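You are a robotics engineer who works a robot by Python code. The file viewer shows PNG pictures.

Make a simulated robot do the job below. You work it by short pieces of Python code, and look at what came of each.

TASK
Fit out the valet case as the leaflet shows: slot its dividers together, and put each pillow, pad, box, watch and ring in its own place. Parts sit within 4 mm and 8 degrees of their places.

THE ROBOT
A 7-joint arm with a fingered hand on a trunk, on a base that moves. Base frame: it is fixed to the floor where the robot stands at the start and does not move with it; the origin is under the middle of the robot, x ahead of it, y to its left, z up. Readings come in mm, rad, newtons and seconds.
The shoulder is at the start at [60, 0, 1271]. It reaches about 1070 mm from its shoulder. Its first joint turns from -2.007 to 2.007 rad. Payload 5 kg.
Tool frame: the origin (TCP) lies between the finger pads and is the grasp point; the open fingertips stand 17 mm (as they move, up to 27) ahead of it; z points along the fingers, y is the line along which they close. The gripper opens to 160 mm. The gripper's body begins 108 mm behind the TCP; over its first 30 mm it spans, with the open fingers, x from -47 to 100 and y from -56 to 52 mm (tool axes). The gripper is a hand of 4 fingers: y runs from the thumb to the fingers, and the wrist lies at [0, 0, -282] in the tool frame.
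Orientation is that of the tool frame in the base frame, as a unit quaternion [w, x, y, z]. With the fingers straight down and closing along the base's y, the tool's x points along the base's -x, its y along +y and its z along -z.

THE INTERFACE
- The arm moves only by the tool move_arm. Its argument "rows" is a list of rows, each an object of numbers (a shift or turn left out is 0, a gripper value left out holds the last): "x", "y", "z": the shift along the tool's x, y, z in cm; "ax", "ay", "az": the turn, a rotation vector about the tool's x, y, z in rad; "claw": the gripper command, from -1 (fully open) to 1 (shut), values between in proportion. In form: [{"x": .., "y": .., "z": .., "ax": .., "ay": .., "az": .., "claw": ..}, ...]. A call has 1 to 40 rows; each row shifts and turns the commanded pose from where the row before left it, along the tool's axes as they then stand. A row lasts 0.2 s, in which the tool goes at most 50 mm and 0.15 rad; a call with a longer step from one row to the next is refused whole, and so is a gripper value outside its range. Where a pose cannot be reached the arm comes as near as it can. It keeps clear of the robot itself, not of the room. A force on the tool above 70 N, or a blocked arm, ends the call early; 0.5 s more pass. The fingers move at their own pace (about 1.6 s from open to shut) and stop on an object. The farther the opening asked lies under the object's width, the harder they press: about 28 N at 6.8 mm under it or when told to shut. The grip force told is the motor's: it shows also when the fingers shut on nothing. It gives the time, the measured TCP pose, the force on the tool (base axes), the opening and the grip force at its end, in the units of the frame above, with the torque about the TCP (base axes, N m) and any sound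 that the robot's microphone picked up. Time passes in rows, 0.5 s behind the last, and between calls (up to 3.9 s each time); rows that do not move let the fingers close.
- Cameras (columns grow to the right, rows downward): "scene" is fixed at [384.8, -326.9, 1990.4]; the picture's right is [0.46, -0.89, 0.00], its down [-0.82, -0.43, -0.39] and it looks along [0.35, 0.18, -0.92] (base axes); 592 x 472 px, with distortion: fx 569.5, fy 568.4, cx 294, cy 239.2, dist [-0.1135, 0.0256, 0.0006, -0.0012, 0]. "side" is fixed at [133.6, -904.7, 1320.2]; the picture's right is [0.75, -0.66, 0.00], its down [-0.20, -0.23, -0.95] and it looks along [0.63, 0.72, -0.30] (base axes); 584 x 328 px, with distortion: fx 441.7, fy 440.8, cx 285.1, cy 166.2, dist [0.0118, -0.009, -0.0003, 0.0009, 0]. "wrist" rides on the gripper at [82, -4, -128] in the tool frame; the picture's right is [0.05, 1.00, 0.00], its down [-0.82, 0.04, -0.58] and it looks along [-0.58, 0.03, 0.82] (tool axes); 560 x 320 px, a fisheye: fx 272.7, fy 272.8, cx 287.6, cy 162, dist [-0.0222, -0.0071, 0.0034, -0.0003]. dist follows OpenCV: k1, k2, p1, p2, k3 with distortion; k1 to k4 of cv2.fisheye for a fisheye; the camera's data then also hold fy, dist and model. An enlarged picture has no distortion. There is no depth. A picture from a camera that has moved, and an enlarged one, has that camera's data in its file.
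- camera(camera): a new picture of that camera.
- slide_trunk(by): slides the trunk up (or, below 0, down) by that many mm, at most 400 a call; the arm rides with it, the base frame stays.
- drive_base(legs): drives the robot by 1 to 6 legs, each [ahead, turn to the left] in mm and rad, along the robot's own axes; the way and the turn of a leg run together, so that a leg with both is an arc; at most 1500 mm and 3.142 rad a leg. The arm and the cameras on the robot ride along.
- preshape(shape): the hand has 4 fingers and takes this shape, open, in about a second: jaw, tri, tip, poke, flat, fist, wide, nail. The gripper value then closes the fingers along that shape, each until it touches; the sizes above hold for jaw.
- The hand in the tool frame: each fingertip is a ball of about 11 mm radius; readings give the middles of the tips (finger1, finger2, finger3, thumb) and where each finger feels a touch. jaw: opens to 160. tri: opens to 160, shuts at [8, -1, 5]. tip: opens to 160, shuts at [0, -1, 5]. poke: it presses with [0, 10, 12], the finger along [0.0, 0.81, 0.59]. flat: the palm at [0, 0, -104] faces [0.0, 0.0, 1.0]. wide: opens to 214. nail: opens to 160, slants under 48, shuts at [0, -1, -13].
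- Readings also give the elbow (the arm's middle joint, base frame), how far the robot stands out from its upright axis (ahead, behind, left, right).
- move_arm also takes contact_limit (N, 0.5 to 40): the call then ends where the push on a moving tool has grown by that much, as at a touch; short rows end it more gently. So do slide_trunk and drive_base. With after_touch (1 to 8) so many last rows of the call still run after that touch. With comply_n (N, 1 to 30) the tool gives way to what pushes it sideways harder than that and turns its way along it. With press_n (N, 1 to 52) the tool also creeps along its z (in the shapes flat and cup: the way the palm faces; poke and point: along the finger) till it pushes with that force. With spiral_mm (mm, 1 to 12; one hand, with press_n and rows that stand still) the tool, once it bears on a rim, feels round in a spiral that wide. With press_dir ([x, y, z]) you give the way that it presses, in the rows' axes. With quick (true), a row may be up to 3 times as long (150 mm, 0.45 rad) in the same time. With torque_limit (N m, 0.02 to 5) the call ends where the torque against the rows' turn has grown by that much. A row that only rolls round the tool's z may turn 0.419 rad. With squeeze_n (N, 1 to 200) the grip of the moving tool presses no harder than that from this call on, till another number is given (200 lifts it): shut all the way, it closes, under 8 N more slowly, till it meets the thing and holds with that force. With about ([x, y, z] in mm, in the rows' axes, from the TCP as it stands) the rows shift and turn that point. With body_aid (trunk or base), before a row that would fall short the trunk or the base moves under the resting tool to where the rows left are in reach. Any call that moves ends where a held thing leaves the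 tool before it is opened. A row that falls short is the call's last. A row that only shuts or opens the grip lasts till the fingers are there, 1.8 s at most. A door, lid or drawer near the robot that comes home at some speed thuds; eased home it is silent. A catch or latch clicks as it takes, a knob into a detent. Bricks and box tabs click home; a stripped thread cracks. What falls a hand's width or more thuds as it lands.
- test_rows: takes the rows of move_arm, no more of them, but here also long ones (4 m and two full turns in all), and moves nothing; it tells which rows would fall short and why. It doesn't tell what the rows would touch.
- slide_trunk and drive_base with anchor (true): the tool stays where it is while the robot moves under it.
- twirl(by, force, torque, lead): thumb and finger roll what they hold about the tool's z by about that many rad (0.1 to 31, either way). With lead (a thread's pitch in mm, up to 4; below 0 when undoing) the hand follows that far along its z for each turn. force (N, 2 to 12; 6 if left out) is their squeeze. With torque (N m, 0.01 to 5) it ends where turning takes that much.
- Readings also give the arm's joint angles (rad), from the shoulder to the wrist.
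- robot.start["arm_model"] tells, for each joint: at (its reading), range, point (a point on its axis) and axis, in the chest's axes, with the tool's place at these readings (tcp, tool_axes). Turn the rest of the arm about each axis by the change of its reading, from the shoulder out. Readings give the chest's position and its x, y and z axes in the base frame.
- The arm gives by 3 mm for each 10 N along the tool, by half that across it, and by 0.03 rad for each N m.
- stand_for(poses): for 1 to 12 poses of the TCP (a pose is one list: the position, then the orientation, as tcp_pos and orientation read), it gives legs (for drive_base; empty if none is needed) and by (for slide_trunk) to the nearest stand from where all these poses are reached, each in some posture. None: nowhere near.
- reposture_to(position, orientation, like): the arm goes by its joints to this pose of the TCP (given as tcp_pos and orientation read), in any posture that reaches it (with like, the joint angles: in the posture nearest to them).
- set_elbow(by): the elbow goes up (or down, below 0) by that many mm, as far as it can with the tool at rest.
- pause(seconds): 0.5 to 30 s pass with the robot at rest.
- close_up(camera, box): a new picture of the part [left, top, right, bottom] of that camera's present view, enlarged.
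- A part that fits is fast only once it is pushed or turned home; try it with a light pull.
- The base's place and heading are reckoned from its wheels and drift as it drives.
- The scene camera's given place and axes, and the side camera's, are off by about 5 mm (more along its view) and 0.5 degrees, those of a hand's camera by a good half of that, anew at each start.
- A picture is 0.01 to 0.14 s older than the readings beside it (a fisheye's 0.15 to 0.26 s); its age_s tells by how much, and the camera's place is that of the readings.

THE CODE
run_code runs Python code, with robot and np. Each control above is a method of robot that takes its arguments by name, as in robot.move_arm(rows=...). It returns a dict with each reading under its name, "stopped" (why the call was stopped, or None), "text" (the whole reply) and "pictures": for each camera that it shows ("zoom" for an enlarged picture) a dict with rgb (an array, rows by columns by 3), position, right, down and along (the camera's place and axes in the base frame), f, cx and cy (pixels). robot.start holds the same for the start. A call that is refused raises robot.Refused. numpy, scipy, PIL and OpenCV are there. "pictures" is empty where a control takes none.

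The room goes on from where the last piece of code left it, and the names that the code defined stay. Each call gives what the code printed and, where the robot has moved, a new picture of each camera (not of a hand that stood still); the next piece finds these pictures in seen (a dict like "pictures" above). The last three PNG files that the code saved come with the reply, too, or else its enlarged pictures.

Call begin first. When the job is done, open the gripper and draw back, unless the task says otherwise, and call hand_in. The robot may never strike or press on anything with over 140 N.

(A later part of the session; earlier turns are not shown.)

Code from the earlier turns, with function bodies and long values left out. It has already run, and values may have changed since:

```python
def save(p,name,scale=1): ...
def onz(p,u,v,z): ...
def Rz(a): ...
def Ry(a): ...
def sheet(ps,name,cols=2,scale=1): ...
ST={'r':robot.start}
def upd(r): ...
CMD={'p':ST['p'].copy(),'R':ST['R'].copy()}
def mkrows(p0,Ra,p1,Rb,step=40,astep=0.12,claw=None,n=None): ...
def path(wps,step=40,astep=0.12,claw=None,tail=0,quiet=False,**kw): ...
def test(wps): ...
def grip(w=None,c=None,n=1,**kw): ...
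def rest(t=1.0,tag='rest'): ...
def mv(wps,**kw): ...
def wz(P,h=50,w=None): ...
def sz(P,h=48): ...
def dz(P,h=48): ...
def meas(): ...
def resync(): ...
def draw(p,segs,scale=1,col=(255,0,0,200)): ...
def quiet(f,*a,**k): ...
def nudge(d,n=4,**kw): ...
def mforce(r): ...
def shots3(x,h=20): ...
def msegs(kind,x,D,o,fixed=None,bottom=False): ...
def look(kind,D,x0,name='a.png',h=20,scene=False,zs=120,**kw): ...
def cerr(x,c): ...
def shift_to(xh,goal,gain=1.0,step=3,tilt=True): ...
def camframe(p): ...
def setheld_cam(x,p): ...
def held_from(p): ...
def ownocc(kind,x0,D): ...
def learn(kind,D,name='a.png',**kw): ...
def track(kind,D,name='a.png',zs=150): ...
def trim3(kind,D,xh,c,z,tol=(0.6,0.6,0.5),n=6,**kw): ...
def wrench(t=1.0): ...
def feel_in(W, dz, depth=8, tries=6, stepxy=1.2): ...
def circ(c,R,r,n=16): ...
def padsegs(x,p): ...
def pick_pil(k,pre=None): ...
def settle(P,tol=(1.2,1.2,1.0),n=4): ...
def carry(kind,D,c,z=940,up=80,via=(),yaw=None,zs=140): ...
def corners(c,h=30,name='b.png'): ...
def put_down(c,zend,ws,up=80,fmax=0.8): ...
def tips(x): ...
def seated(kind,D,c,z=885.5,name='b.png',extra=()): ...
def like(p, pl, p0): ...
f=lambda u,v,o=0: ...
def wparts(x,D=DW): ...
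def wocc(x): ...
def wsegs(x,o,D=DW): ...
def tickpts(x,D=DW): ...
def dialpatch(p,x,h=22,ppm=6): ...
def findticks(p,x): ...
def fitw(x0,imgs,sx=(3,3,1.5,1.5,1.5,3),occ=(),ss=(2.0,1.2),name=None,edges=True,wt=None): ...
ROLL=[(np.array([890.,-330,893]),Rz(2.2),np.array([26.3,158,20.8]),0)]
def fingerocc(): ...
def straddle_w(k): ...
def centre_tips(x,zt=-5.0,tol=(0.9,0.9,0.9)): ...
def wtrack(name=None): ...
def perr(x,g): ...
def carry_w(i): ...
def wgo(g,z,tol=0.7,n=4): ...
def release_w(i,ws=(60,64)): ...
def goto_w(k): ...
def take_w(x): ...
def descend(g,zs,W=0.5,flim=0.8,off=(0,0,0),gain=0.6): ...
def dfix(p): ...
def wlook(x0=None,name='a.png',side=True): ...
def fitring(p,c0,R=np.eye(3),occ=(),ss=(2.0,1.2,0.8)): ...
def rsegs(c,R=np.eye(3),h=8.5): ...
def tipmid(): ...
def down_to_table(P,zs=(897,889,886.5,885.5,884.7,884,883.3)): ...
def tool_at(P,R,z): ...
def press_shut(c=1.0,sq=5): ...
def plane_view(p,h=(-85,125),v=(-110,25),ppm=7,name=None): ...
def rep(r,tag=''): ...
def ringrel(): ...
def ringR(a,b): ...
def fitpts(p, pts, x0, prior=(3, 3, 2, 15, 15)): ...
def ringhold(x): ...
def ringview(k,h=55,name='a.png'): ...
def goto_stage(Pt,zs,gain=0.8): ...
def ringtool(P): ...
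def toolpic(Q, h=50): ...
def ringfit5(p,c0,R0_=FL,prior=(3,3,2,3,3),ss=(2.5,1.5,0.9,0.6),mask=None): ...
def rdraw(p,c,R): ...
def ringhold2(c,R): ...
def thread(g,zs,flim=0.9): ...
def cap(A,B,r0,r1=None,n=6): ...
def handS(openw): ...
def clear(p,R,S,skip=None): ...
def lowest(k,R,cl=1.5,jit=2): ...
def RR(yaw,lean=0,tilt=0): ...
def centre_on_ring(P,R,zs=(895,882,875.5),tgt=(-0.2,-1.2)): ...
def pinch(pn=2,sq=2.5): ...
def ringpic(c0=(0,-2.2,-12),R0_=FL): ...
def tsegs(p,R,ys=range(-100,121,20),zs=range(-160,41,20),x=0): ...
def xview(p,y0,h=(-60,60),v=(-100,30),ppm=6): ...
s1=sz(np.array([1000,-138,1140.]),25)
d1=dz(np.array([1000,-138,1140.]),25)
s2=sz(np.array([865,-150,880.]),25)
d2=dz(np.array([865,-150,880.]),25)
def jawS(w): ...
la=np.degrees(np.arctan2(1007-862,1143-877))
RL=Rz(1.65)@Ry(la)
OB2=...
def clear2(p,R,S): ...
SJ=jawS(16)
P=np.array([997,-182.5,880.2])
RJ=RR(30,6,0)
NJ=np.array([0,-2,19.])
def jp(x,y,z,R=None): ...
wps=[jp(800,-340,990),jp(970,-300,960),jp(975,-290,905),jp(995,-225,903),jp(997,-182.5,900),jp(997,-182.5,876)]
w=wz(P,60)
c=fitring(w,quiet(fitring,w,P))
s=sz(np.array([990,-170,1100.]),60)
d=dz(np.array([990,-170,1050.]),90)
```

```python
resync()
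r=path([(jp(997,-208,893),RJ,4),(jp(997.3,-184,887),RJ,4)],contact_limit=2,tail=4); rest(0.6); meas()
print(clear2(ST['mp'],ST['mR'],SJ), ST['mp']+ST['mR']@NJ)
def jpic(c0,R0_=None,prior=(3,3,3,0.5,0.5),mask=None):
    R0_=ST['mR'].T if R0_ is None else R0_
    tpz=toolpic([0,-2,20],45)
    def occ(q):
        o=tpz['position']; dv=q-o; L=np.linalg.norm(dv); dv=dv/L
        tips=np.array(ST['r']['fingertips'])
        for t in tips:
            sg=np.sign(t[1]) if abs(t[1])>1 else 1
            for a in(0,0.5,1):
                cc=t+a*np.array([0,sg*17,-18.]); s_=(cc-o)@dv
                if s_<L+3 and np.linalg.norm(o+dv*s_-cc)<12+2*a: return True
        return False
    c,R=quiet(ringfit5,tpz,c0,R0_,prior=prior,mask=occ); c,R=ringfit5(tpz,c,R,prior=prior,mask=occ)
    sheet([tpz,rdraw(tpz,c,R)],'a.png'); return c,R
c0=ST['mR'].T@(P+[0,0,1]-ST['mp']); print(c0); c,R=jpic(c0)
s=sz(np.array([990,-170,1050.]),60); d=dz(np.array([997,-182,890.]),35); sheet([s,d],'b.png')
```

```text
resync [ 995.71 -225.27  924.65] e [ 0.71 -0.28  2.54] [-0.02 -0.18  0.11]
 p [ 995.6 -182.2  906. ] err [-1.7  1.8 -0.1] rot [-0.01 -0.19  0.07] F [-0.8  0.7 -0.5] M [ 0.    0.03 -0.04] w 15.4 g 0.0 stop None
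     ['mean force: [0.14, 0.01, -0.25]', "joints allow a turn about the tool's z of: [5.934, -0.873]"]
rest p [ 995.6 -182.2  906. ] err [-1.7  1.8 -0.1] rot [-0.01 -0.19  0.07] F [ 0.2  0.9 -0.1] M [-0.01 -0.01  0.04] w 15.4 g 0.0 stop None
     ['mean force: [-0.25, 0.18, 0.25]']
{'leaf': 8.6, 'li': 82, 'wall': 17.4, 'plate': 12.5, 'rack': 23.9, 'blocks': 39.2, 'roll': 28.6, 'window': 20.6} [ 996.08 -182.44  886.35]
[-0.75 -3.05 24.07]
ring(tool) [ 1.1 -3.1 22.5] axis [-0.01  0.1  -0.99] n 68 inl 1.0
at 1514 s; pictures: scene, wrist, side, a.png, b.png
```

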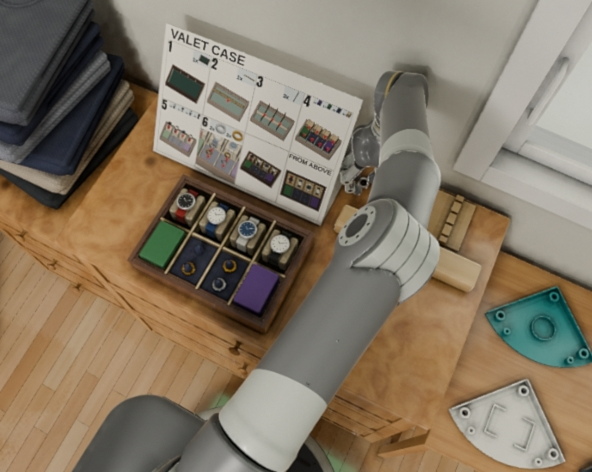

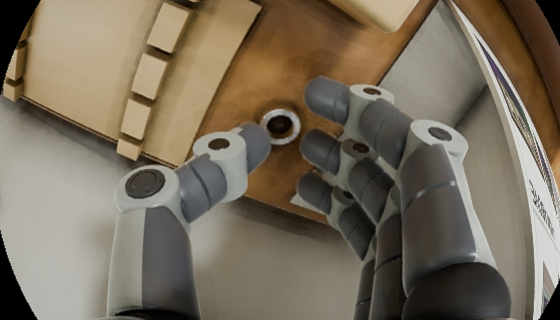

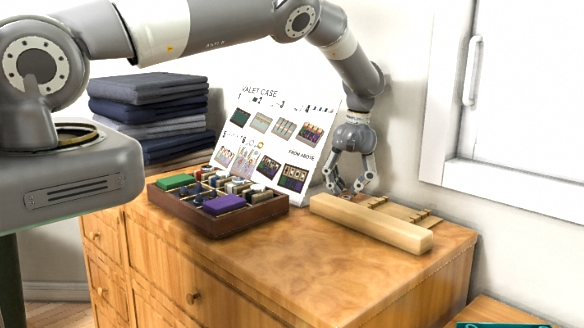

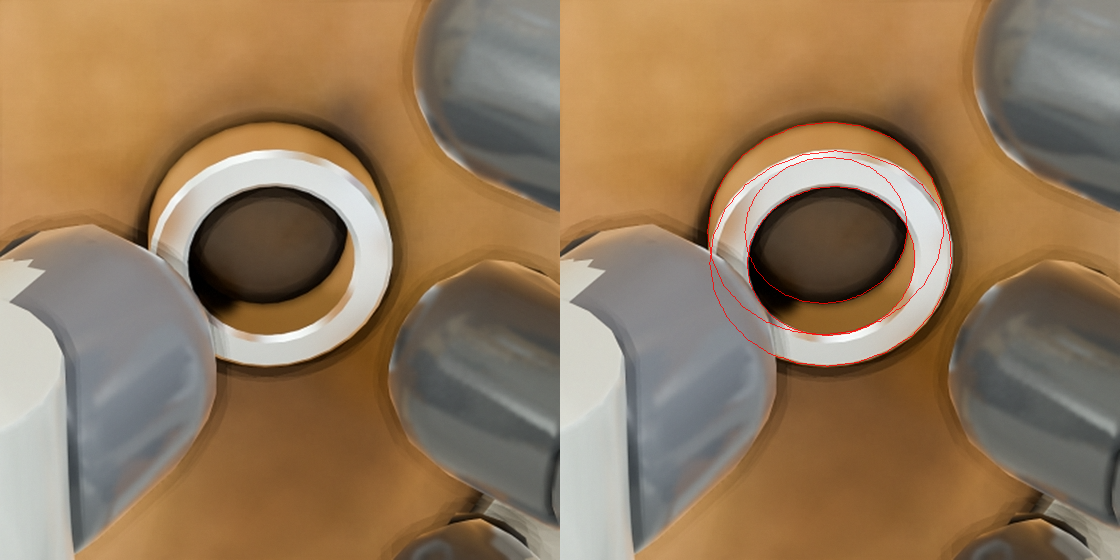

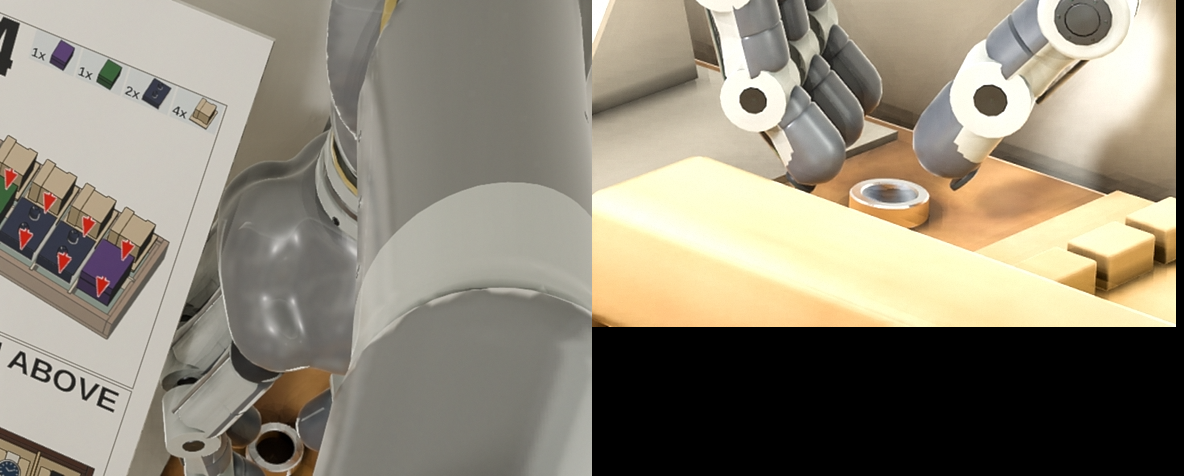

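```python
def jdown(zs,c,tgt=(0.0,-2.6),zc=12.5):
    for z in zs:
        meas(); dn=ST['mR'].T@np.array([0,0,-1.]); cf=c-dn*(c[2]-zc)/dn[2]; e=cf[:2]-np.array(tgt)
        d=ST['mR']@np.array([e[0],e[1],0])*0.8; dz_=z-(ST['mp']+ST['mR']@NJ)[2]; d[2]=dz_
        rows=mkrows(CMD['p'],CMD['R'],CMD['p']+d,CMD['R'],n=max(2,int(np.ceil(abs(dz_)/1.5))))+[{'x':0}]*4
        r=upd(robot.move_arm(rows=rows)); CMD['p']=CMD['p']+d; meas()
        print('nails z',(ST['mp']+ST['mR']@NJ).round(1),'F',mforce(r).round(1),r.get('touch'))
        c,R=jpic(c-ST['mR'].T@d)
        if np.linalg.norm(mforce(r))>1.5: break
    return c,R
c,R=jdown([881,877.5,875],c)
d=dz(np.array([997,-182,885.]),25); save(d,'b.png',1.5)
```

```text
nails z [ 997.3 -183.1  882.6] F [-0.2 -0.2 -0.2] None
ring(tool) [ 1.3 -2.8 18.5] axis [-0.01  0.1  -0.99] n 68 inl 1.0
nails z [ 996.5 -183.3  875.7] F [0.  0.3 0.4] None
ring(tool) [ 0.8 -2.1 12.8] axis [-0.    0.1  -0.99] n 65 inl 0.98
nails z [ 995.3 -182.9  876.5] F [0.2 0.  0. ] None
ring(tool) [ 0.  -2.1 12.5] axis [-0.    0.1  -0.99] n 65 inl 0.98
at 1519 s; pictures: scene, wrist, side, a.png, b.png
```

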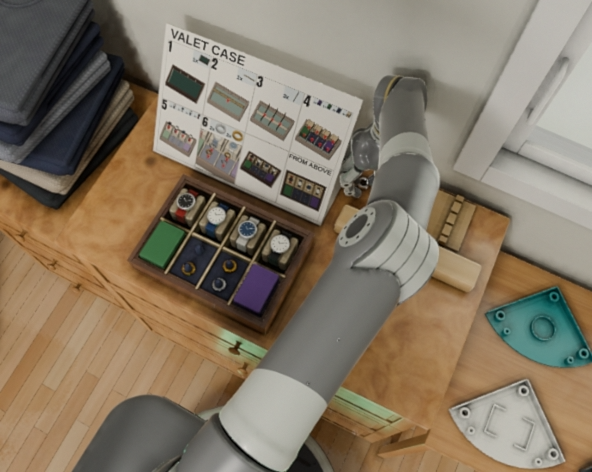

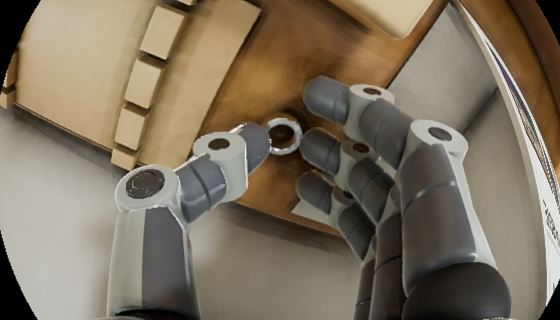

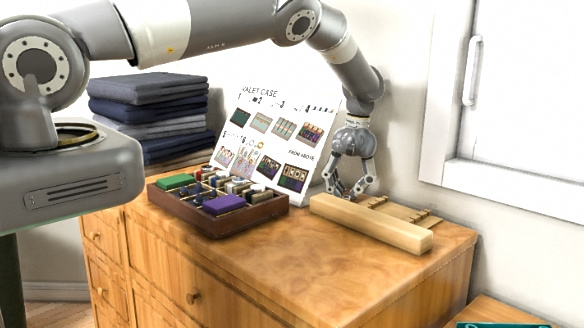

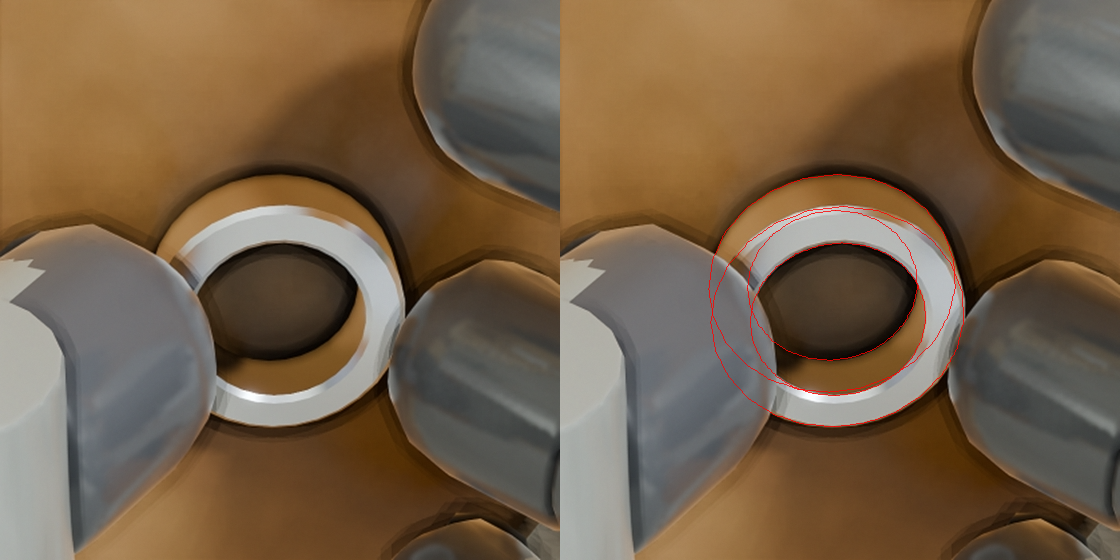

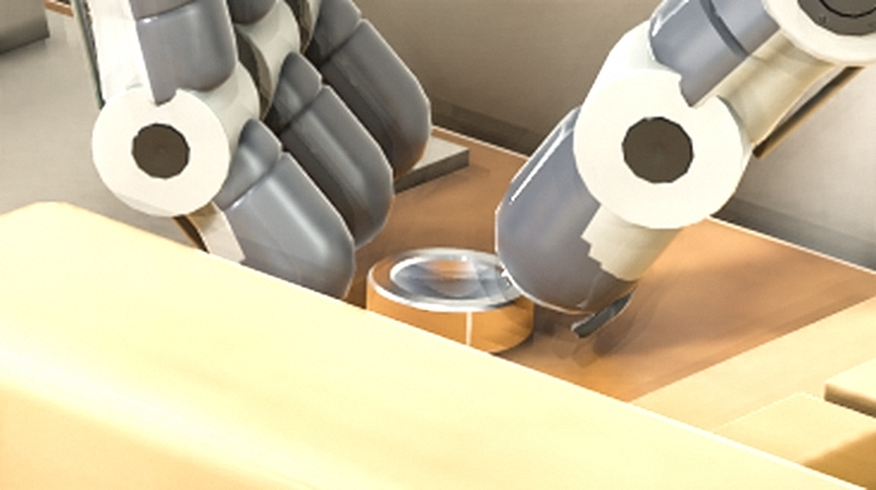

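```python
nudge([0,0,-1.5],n=2); rest(0.6); meas(); print((ST['mp']+ST['mR']@NJ))
r=upd(robot.move_arm(rows=[{'claw':1.0}]+[{'x':0}]*6,squeeze_n=3)); rep(r,'shut')
meas(); c,R=jpic(c,prior=(3,3,3,8,8))
d=dz(np.array([997,-182,885.]),25); save(d,'b.png',1.5)
```

```text
nudge p [ 995.8 -182.9  893.7] err [1.28 1.27 0.22] rot [-0.01 -0.19  0.07] F [ 0.5 -0.7  0.7] M [ 0.   -0.02  0.03] w 15.4 g 0.1 stop None
     ['touch: [-, -, -, [0.2, -14.0, 14.3]]', "joints allow a turn about the tool's z of: [5.934, -0.873]"]
rest p [ 995.8 -182.9  893.6] err [1.28 1.27 0.12] rot [-0.01 -0.19  0.07] F [-0.2 -0.5  1.2] M [ 0.02 -0.01 -0.01] w 15.9 g 0.0 stop None
     ['mean force: [-0.03, -0.29, 0.31]', 'touch: [-, -, -, [0.3, -14.0, 14.3]]']
[ 995.86 -182.73  874.25]
shut p [995.7, -182.8, 893.7] F [-0.07, 0.36, 0.52] w 6.6 g 3.1 
   tips [[30.0, 6.2, 6.2], [1.0, 13.8, 5.8], [-31.1, 9.5, 5.7], [-0.6, -17.7, 3.0]] 
   touch [None, [-1.3, 11.8, 17.7], None, [0.1, -13.3, 14.1]] None
ring(tool) [ 0.4 -0.7 10.7] axis [-0.01  0.08 -1.  ] n 39 inl 1.0
at 1522 s; pictures: scene, wrist, side, a.png, b.png
```

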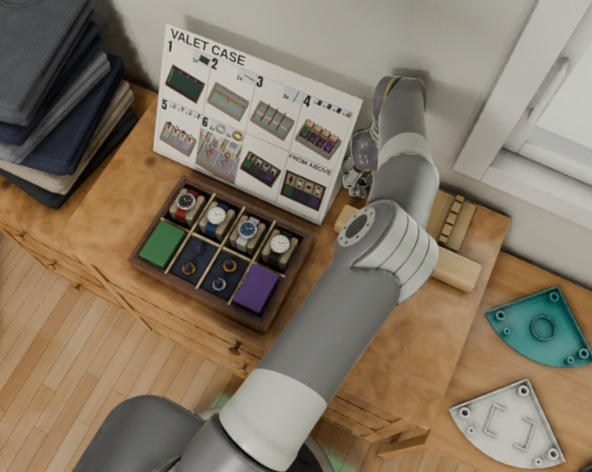

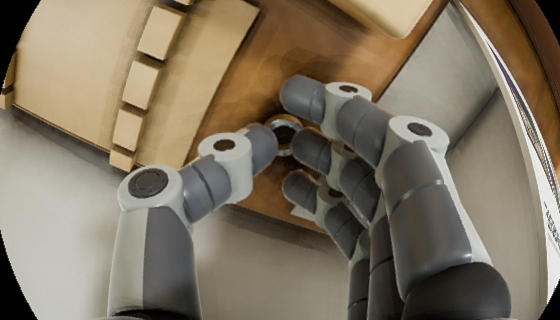

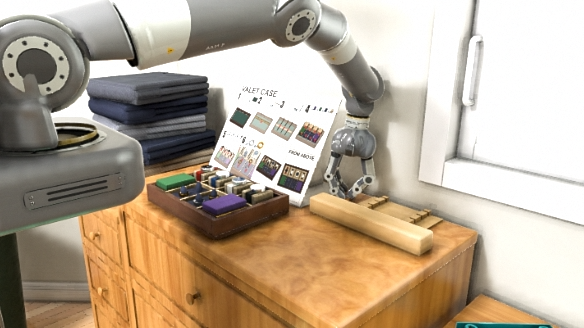

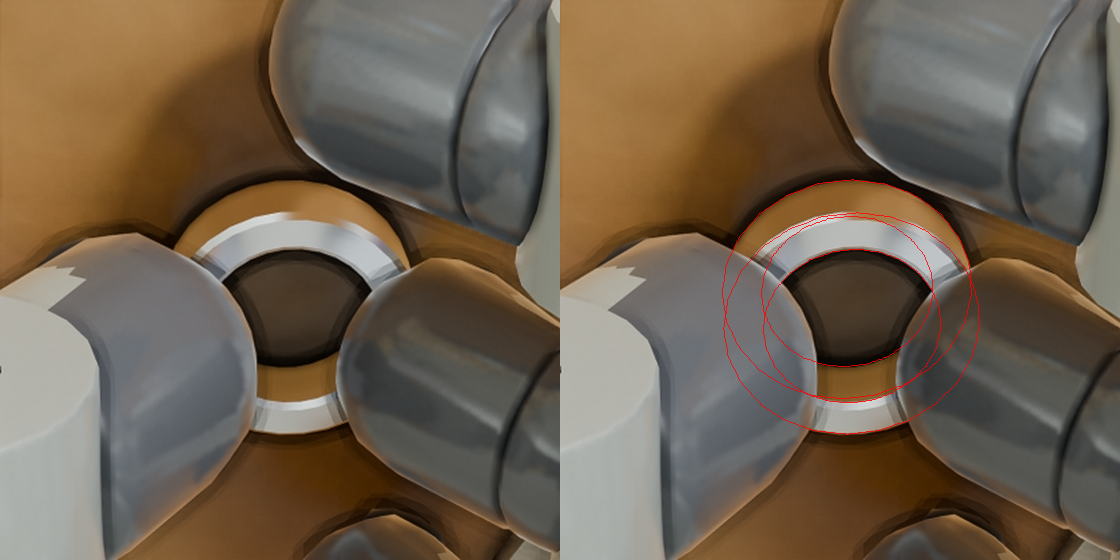

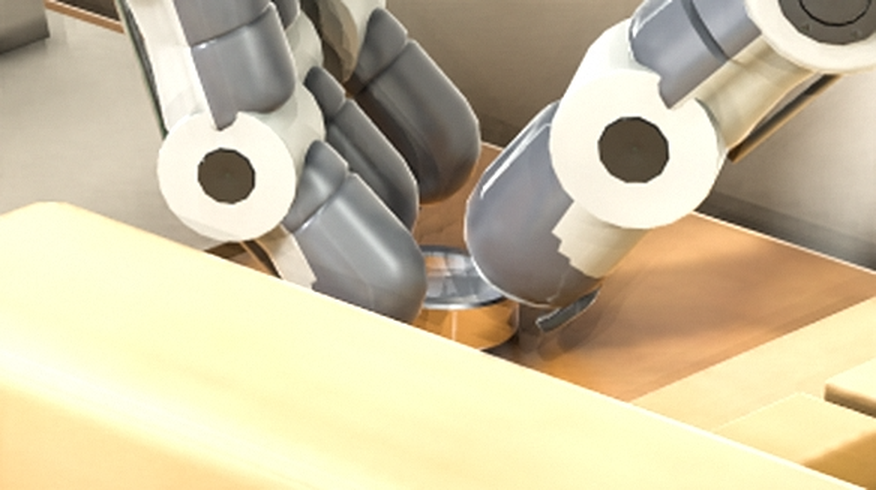

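```python
def jst(tag=''):
    r=ST['r']; print(tag,'z',r['tcp_pos'][2],'F',r.get('mean force'),'w',r['width'],'g',r['grasp_force'],'f',r['fingertips'][1],'t',r['fingertips'][3],r.get('touch'))
for i in range(4):
    rows=mkrows(CMD['p'],CMD['R'],CMD['p']+[0,0,0.8],CMD['R'],n=2)+[{'x':0}]*4
    upd(robot.move_arm(rows=rows)); CMD['p']=CMD['p']+[0,0,0.8]; jst(i)
meas(); c,R=jpic(c,R,prior=(3,3,3,8,8))
d=dz(np.array([997,-182,885.]),25); save(d,'b.png',1.5)
```

```text
0 z 893.7 F [0.02, 0.08, 0.66] w 6.6 g 3.1 f [1.0, 13.8, 5.8] t [-0.6, -17.7, 3.0] [None, [-0.9, 11.4, 17.4], None, [0.7, -13.1, 13.1]]
1 z 895.3 F [-0.31, -0.1, 0.7] w 5.7 g 2.9 f [-0.1, 12.4, 5.5] t [-0.2, -16.0, 3.2] [None, [-0.8, 10.3, 18.4], None, [0.0, -15.8, 14.5]]
2 z 896.0 F [-0.15, -0.53, -0.15] w 0.0 g 0.0 f [0.4, 8.2, 6.2] t [0.3, -14.2, 4.4] [None, None, None, [-0.2, -10.3, 13.8]]
3 z 895.7 F [-0.07, 0.07, 0.74] w 0.0 g 2.7 f [-0.6, 8.3, 7.3] t [-0.9, -12.5, 4.6] None
ring(tool) [ 1.8 -0.7 11.4] axis [ 0.01  0.09 -1.  ] n 19 inl 1.0
at 1527 s; pictures: scene, wrist, side, a.png, b.png
```

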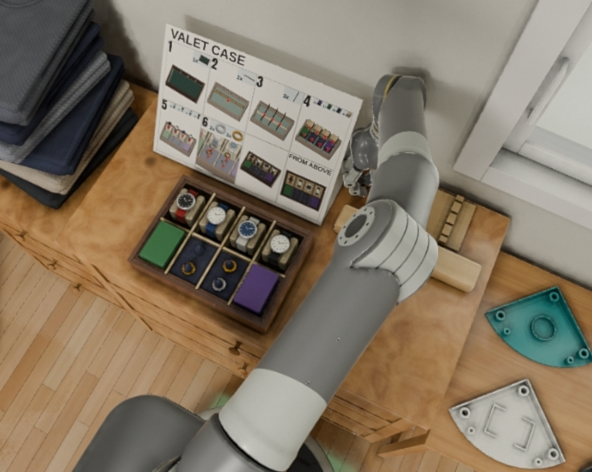

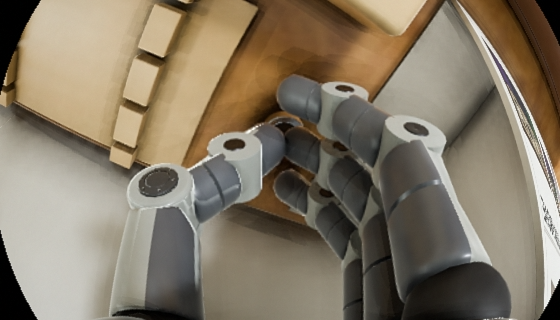

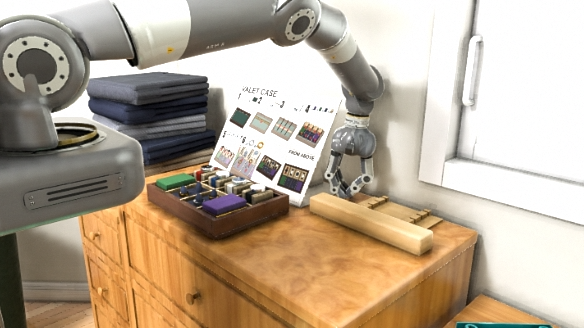

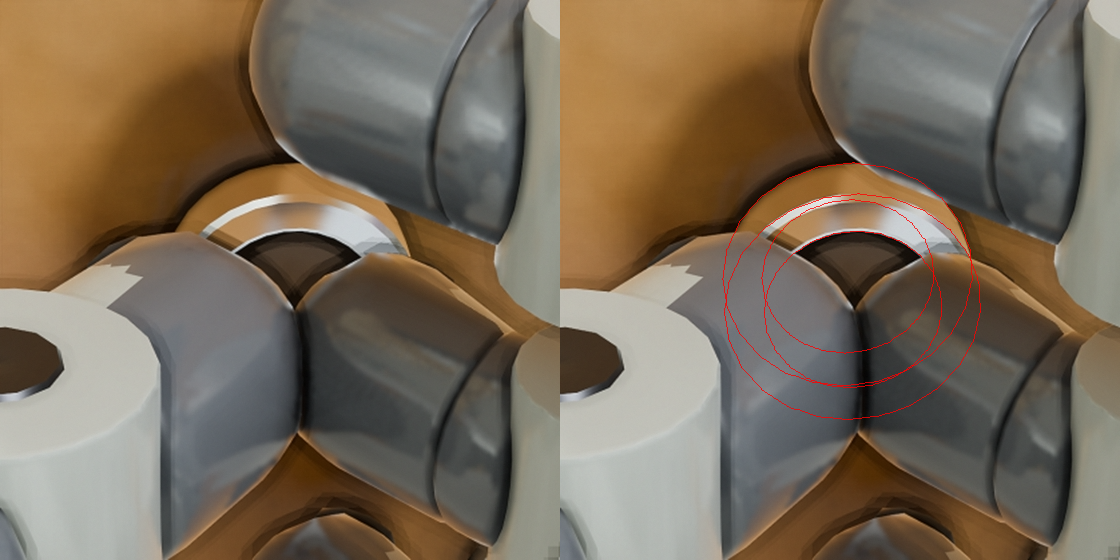

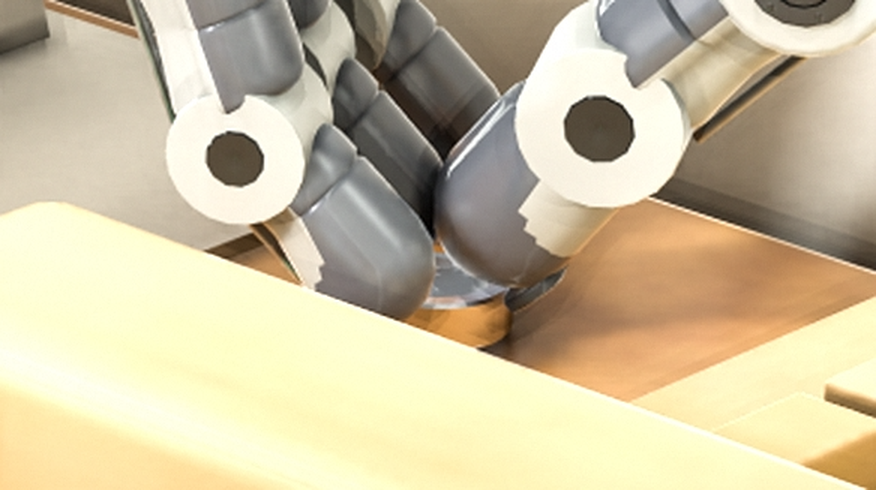

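```python
r=grip(w=18,n=3); meas()
c,R=jpic([0.5,-1,12.5])
c,R=jdown([875,873.3],c,zc=10.5,tgt=(0,-2.0))
r=upd(robot.move_arm(rows=[{'claw':1.0}]+[{'x':0}]*5,squeeze_n=2.5)); jst('shut')
if r['width']>4:
    for i in range(3):
        dd=np.array([-2,-5.8,0.]); meas(); zc=(ST['mp']+ST['mR']@NJ)[2]; dd[2]=np.clip(873.6-zc,-1,0.5)
        rows=mkrows(CMD['p'],CMD['R'],CMD['p']+dd,CMD['R'],n=4)+[{'x':0}]*3
        upd(robot.move_arm(rows=rows)); CMD['p']=CMD['p']+dd; jst(i); print(ST['p'])
        if ST['r']['width']<3: break
    r=grip(w=16,n=3); meas()
    c,R=jpic([0.5,-1.5,10.5]); print(ST['mp']+ST['mR']@c)
```

```text
grip p [ 996.1 -181.   895.6] err [ 1.58  3.17 -1.08] rot [-0.01 -0.19  0.07] F [0.4 0.2 0. ] M [ 0.    0.01 -0.01] w 16.2 g 0.0 stop None
     ['mean force: [-0.2, 0.12, 0.13]', "joints allow a turn about the tool's z of: [5.934, -0.873]"]
ring(tool) [ 0.7 -0.6 13.9] axis [-0.01  0.1  -0.99] n 66 inl 1.0
nails z [ 995.  -181.4  875.7] F [0.3 0.  0. ] None
ring(tool) [ 0.1 -1.6 12.2] axis [-0.01  0.1  -0.99] n 68 inl 0.99
nails z [ 995.2 -180.   874.4] F [0.  0.1 0.4] [None, None, None, [-0.2, -12.9, 12.4]]
ring(tool) [ 0.1 -0.5 10.4] axis [-0.    0.1  -0.99] n 64 inl 1.0
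shut z 894.5 F [-0.08, 0.58, 2.08] w 7.4 g 2.2 f [0.6, 13.2, 7.3] t [0.0, -18.4, 3.2] [None, [-0.4, 10.1, 18.2], None, [0.3, -12.7, 13.9]]
0 z 892.9 F [0.43, 0.78, 5.67] w 6.4 g 2.2 f [0.6, 13.2, 7.3] t [0.6, -17.3, 4.0] [None, [-0.3, 11.1, 16.9], None, [0.3, -13.4, 14.3]]
[ 991.4 -186.7  892.9]
1 z 891.9 F [0.55, 1.12, 4.55] w 6.4 g 3.0 f [0.6, 13.2, 7.3] t [0.6, -17.3, 4.0] [None, [0.7, 10.4, 16.9], None, [-0.1, -14.5, 13.9]]
[ 989.5 -192.8  891.9]
2 z 894.2 F [-0.15, 0.87, 4.68] w 6.3 g 2.7 f [0.6, 13.2, 7.3] t [0.6, -17.3, 4.0] [None, [-0.3, 11.4, 17.0], None, [0.4, -14.3, 13.6]]
[ 986.9 -196.8  894.2]
grip p [ 986.9 -196.7  894. ] err [-0.16  3.55  2.54] rot [-0.01 -0.19  0.07] F [-0.3 -0.1 -0.6] M [ 0.   -0.01  0.01] w 16.9 g 0.0 stop None
     ['mean force: [0.04, 0.15, 0.67]', "joints allow a turn about the tool's z of: [5.934, -0.873]"]
ring(tool) [-0.2 -1.1 11. ] axis [-0.    0.1  -0.99] n 66 inl 1.0
[ 987.36 -196.51  882.43]
at 1539 s; pictures: scene, wrist, side, a.png
```

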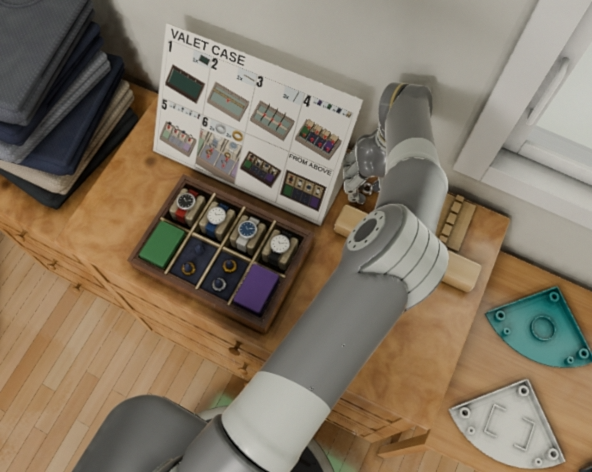

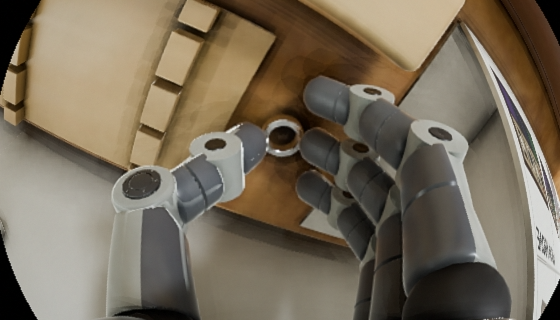

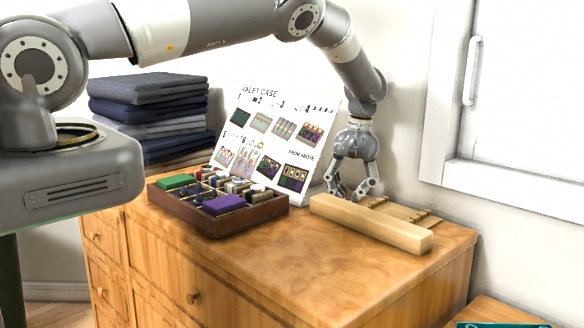

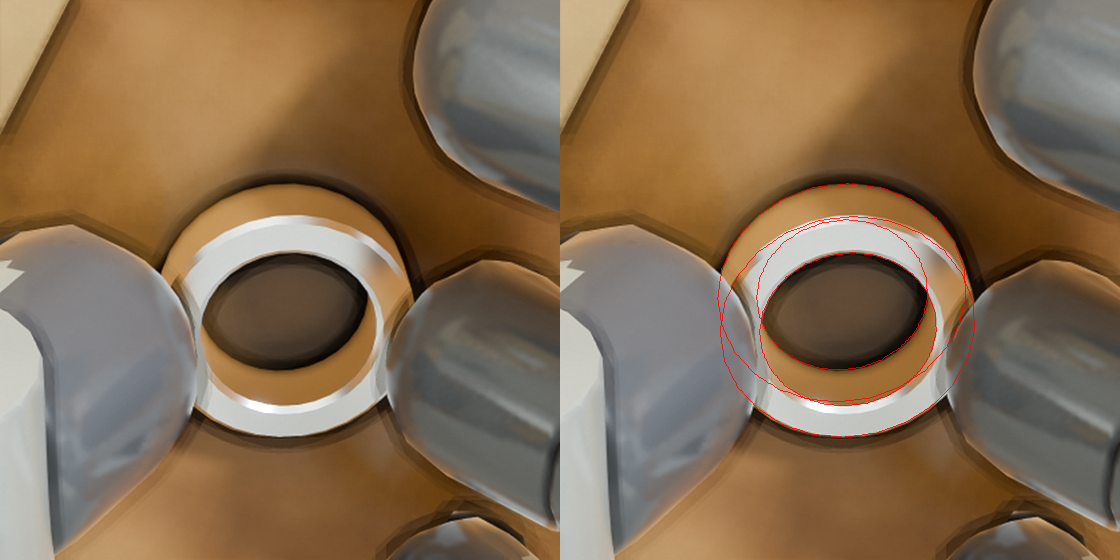

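```python
P=np.array([987.5,-197,880.2])
for yaw in(20,30,40):
    for lean in(0,1,2,3):
        R_=RR(yaw,lean,0); print(yaw,lean,clear2(jp(P[0],P[1],877,R_),R_,SJ),clear2(jp(P[0],P[1],895,R_),R_,SJ)['leaf'])
```

```text
20 0 {'leaf': 3.5, 'li': 82, 'wall': 29.7, 'plate': 14.5, 'rack': 8.0, 'blocks': 25.1, 'roll': 21.0, 'window': 39.4} -0.4
20 1 {'leaf': 6.0, 'li': 82, 'wall': 28.7, 'plate': 15.2, 'rack': 8.0, 'blocks': 24.3, 'roll': 21.2, 'window': 36.9} 2.3
20 2 {'leaf': 8.6, 'li': 82, 'wall': 27.7, 'plate': 15.9, 'rack': 7.7, 'blocks': 23.6, 'roll': 21.4, 'window': 34.4} 5.0
20 3 {'leaf': 11.2, 'li': 82, 'wall': 26.7, 'plate': 16.6, 'rack': 7.3, 'blocks': 22.8, 'roll': 21.6, 'window': 31.9} 7.8
30 0 {'leaf': 3.2, 'li': 82, 'wall': 34.3, 'plate': 13.3, 'rack': 8.8, 'blocks': 27.0, 'roll': 15.5, 'window': 41.7} -0.0
30 1 {'leaf': 5.8, 'li': 82, 'wall': 32.8, 'plate': 13.8, 'rack': 8.8, 'blocks': 26.3, 'roll': 15.9, 'window': 38.9} 2.3
30 2 {'leaf': 8.5, 'li': 82, 'wall': 31.3, 'plate': 14.4, 'rack': 8.8, 'blocks': 25.6, 'roll': 16.2, 'window': 36.1} 4.7
30 3 {'leaf': 11.2, 'li': 82, 'wall': 29.8, 'plate': 14.9, 'rack': 8.4, 'blocks': 24.8, 'roll': 16.6, 'window': 32.2} 7.2
40 0 {'leaf': 2.0, 'li': 76, 'wall': 40.4, 'plate': 12.1, 'rack': 10.3, 'blocks': 29.8, 'roll': 11.5, 'window': 45.1} -4.4
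40 1 {'leaf': 4.4, 'li': 76, 'wall': 38.5, 'plate': 12.7, 'rack': 10.3, 'blocks': 29.1, 'roll': 12.2, 'window': 41.7} -1.9
40 2 {'leaf': 6.8, 'li': 76, 'wall': 36.6, 'plate': 13.2, 'rack': 10.3, 'blocks': 28.4, 'roll': 12.7, 'window': 36.5} 0.7
40 3 {'leaf': 9.2, 'li': 76, 'wall': 34.7, 'plate': 13.7, 'rack': 10.0, 'blocks': 27.7, 'roll': 13.2, 'window': 31.4} 3.2
at 1539 s; pictures: none, as the robot has not moved
```

```python
resync()
RJ=RR(28,1.5,0)
r=path([(CMD['p']+[0,0,7],None,2)],tail=1)
r=path([(jp(P[0],P[1],882),RJ,2)],astep=0.015,tail=4,contact_limit=2.5); rest(0.6); meas()
print(clear2(ST['mp'],ST['mR'],SJ))
c,R=jpic(ST['mR'].T@(P+[0,0,2]-ST['mp']))
c,R=jdown([878,875.5],c,zc=12,tgt=(0,-2.2))
r=upd(robot.move_arm(rows=[{'claw':1.0}]+[{'x':0}]*5,squeeze_n=2.5)); jst('shut')
meas(); c,R=jpic(c,prior=(3,3,3,8,8))
d=dz(np.array([987,-197,885.]),25); save(d,'b.png',1.5)
```

```text
resync [ 987.18 -196.67  893.49] e [0.12 3.59 2.02] [-0.03 -0.24  0.08]
 p [ 987.6 -198.6  896.4] err [ 0.42 -1.93 -4.09] rot [ 0.02  0.05 -0.01] F [-0.1 -0.3  0.4] M [ 0.01 -0.01  0.01] w 16.3 g 0.1 stop None
     ["joints allow a turn about the tool's z of: [6.109, -0.873]"]
 p [ 986.6 -197.1  899.3] err [-0.19 -1.43 -1.75] rot [ 0.07 -0.12  0.24] F [-0.4 -1.1 -0.2] M [0.01 0.   0.02] w 16.3 g 0.0 stop None
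     ['mean force: [-0.08, -0.13, -0.06]', "joints allow a turn about the tool's z of: [5.934, -1.047]"]
rest p [ 986.6 -197.1  899.2] err [-0.19 -1.43 -1.85] rot [ 0.07 -0.12  0.24] F [-0.1  0.2  0.2] M [ 0.01 -0.02  0.03] w 16.3 g 0.1 stop None
     ['mean force: [0.72, -0.46, -0.08]']
{'leaf': 8.4, 'li': 82, 'wall': 31.5, 'plate': 18.4, 'rack': 6.7, 'blocks': 25.3, 'roll': 17.1, 'window': 35.6}
ring(tool) [-1.3  0.1 17.5] axis [-0.    0.03 -1.  ] n 65 inl 1.0
nails z [ 986.3 -195.5  876.4] F [-0.4  0.2  0.2] None
ring(tool) [-0.  -2.5 14.4] axis [-0.    0.03 -1.  ] n 65 inl 0.98
nails z [ 987.4 -195.9  877.1] F [-0.   0.1  0.1] None
ring(tool) [ 0.1 -1.5 13.3] axis [-0.    0.03 -1.  ] n 66 inl 0.98
shut z 896.3 F [-0.04, -0.14, 0.24] w 2.0 g 2.4 f [0.5, 11.7, 6.4] t [0.0, -13.5, 3.5] [None, [-1.7, 10.4, 18.3], None, [-1.3, -14.6, 19.3]]
ring(tool) [ 0.3 -2.1 12.6] axis [-0.01  0.02 -1.  ] n 31 inl 0.97
at 1548 s; pictures: scene, wrist, side, a.png, b.png
```

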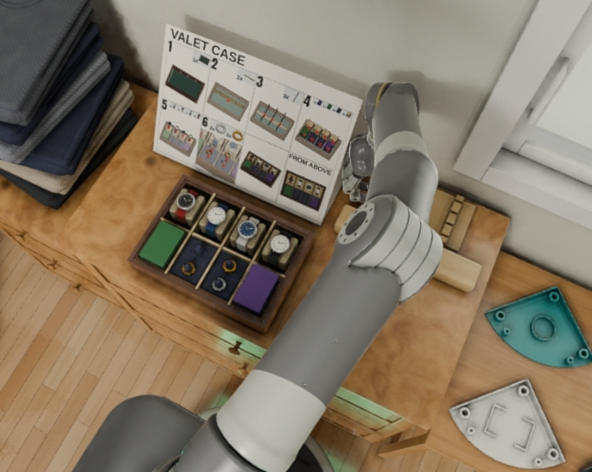

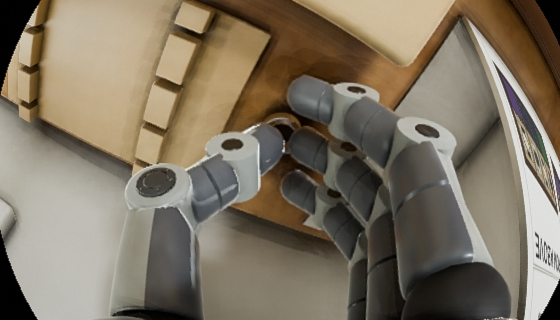

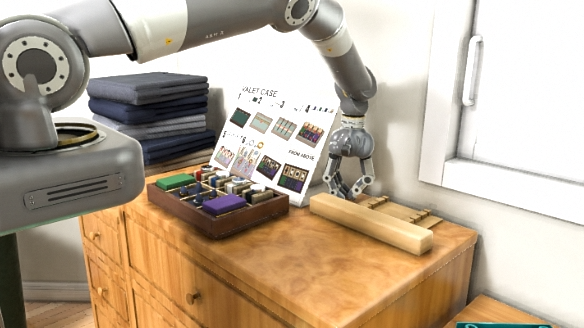

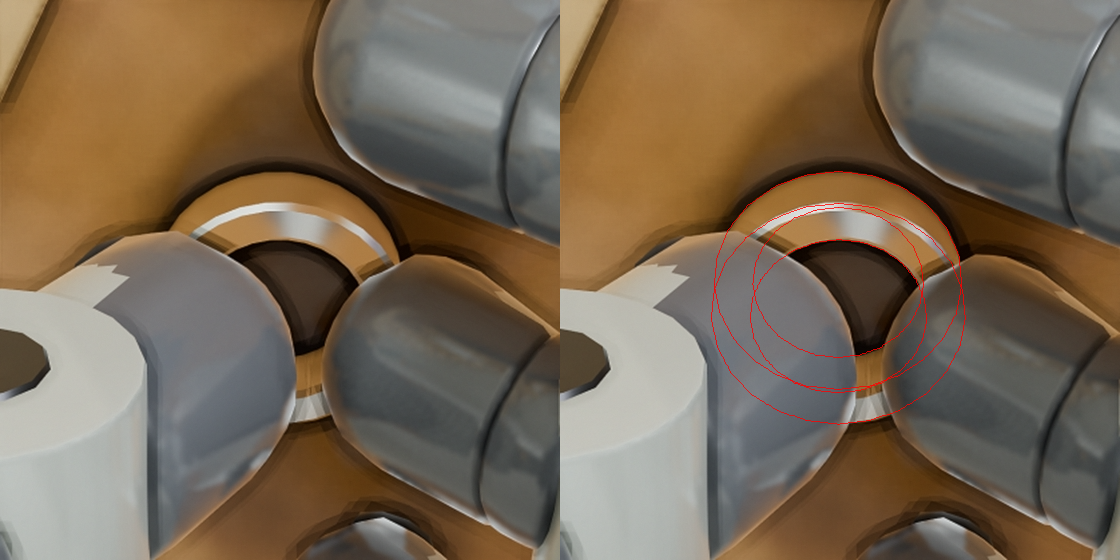

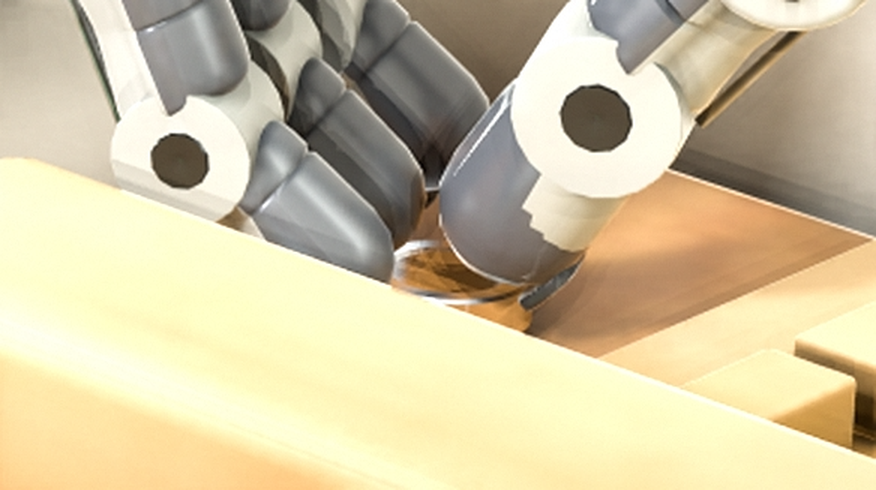

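```python
resync()
r=path([(CMD['p']+[0,-1,6],None,1.5)],tail=4); jst('lift')
rest(2.0); jst(); meas(); c,R=jpic(c,R,prior=(3,3,3,8,8))
if ST['r']['width']>0.8:
    p0=CMD['p'].copy()
    r=path([(p0+[10,-2,0],None,6),(p0+[0,-4,0],None,6),(p0+[8,-4,3],None,6),(p0+[2,-2,0],None,6)],tail=4); jst('shake')
    rest(3.0); jst(); meas(); c,R=jpic(c,R,prior=(3,3,3,8,8))
d=dz(np.array([987,-197,885.]),25); save(d,'b.png',1.5)
```

```text
resync [ 986.68 -194.67  896.01] e [-0.2  -1.06 -1.79] [ 0.12 -0.09  0.15]
 p [ 986.  -194.7  901.1] err [-0.68  0.97 -0.91] rot [-0.05 -0.03  0.09] F [ 0.3 -0.4 -0.7] M [-0.01  0.01  0.02] w 2.0 g 2.3 stop None
     ['mean force: [0.3, 0.16, -0.23]', 'touch: [-, [-2.5, 10.0, 17.9], -, [-0.6, -15.4, 18.2]]', "joints allow a turn about the tool's z of: [5.934, -1.047]"]
lift z 901.1 F [0.3, 0.16, -0.23] w 2.0 g 2.3 f [0.5, 11.7, 6.4] t [0.0, -13.5, 3.5] [None, [-2.5, 10.0, 17.9], None, [-0.6, -15.4, 18.2]]
rest p [ 986.  -194.7  901.1] err [-0.68  0.97 -0.91] rot [-0.05 -0.03  0.09] F [-0.5 -0.3 -0.3] M [-0.03  0.01 -0.01] w 2.0 g 2.3 stop None
     ['mean force: [0.04, -0.11, -0.04]', 'touch: [-, [-2.2, 10.3, 18.3], -, [-0.9, -14.9, 19.3]]']
 z 901.1 F [0.04, -0.11, -0.04] w 2.0 g 2.3 f [0.5, 11.7, 6.4] t [0.0, -13.5, 3.5] [None, [-2.2, 10.3, 18.3], None, [-0.9, -14.9, 19.3]]
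ring(tool) [ 0.5 -2.1 12.3] axis [-0.01  0.03 -1.  ] n 30 inl 1.0
 p [ 987.8 -198.5  901.7] err [-0.88 -0.83 -0.31] rot [-0.05 -0.03  0.09] F [-0.5  0.3 -1.1] M [ 0.   -0.04 -0.01] w 2.0 g 3.1 stop None
     ['mean force: [-0.16, -0.16, -0.24]', 'touch: [-, [-1.9, 10.0, 17.7], -, [-0.7, -14.5, 19.0]]', "joints allow a turn about the tool's z of: [5.934, -1.047]"]
shake z 901.7 F [-0.16, -0.16, -0.24] w 2.0 g 3.1 f [0.5, 11.7, 6.4] t [0.0, -13.5, 3.5] [None, [-1.9, 10.0, 17.7], None, [-0.7, -14.5, 19.0]]
rest p [ 987.7 -198.3  901.7] err [-0.98 -0.63 -0.31] rot [-0.05 -0.03  0.09] F [-0.6 -0.5 -1.6] M [-0.01  0.01  0.  ] w 2.0 g 2.2 stop None
     ['mean force: [0.08, 0.08, -0.27]', 'touch: [-, [-2.0, 10.1, 17.9], -, [-1.0, -14.8, 19.5]]']
 z 901.7 F [0.08, 0.08, -0.27] w 2.0 g 2.2 f [0.5, 11.7, 6.4] t [0.0, -13.5, 3.5] [None, [-2.0, 10.1, 17.9], None, [-1.0, -14.8, 19.5]]
ring(tool) [ 0.4 -2.1 12.3] axis [-0.01  0.03 -1.  ] n 31 inl 0.97
at 1557 s; pictures: scene, wrist, side, a.png, b.png
```

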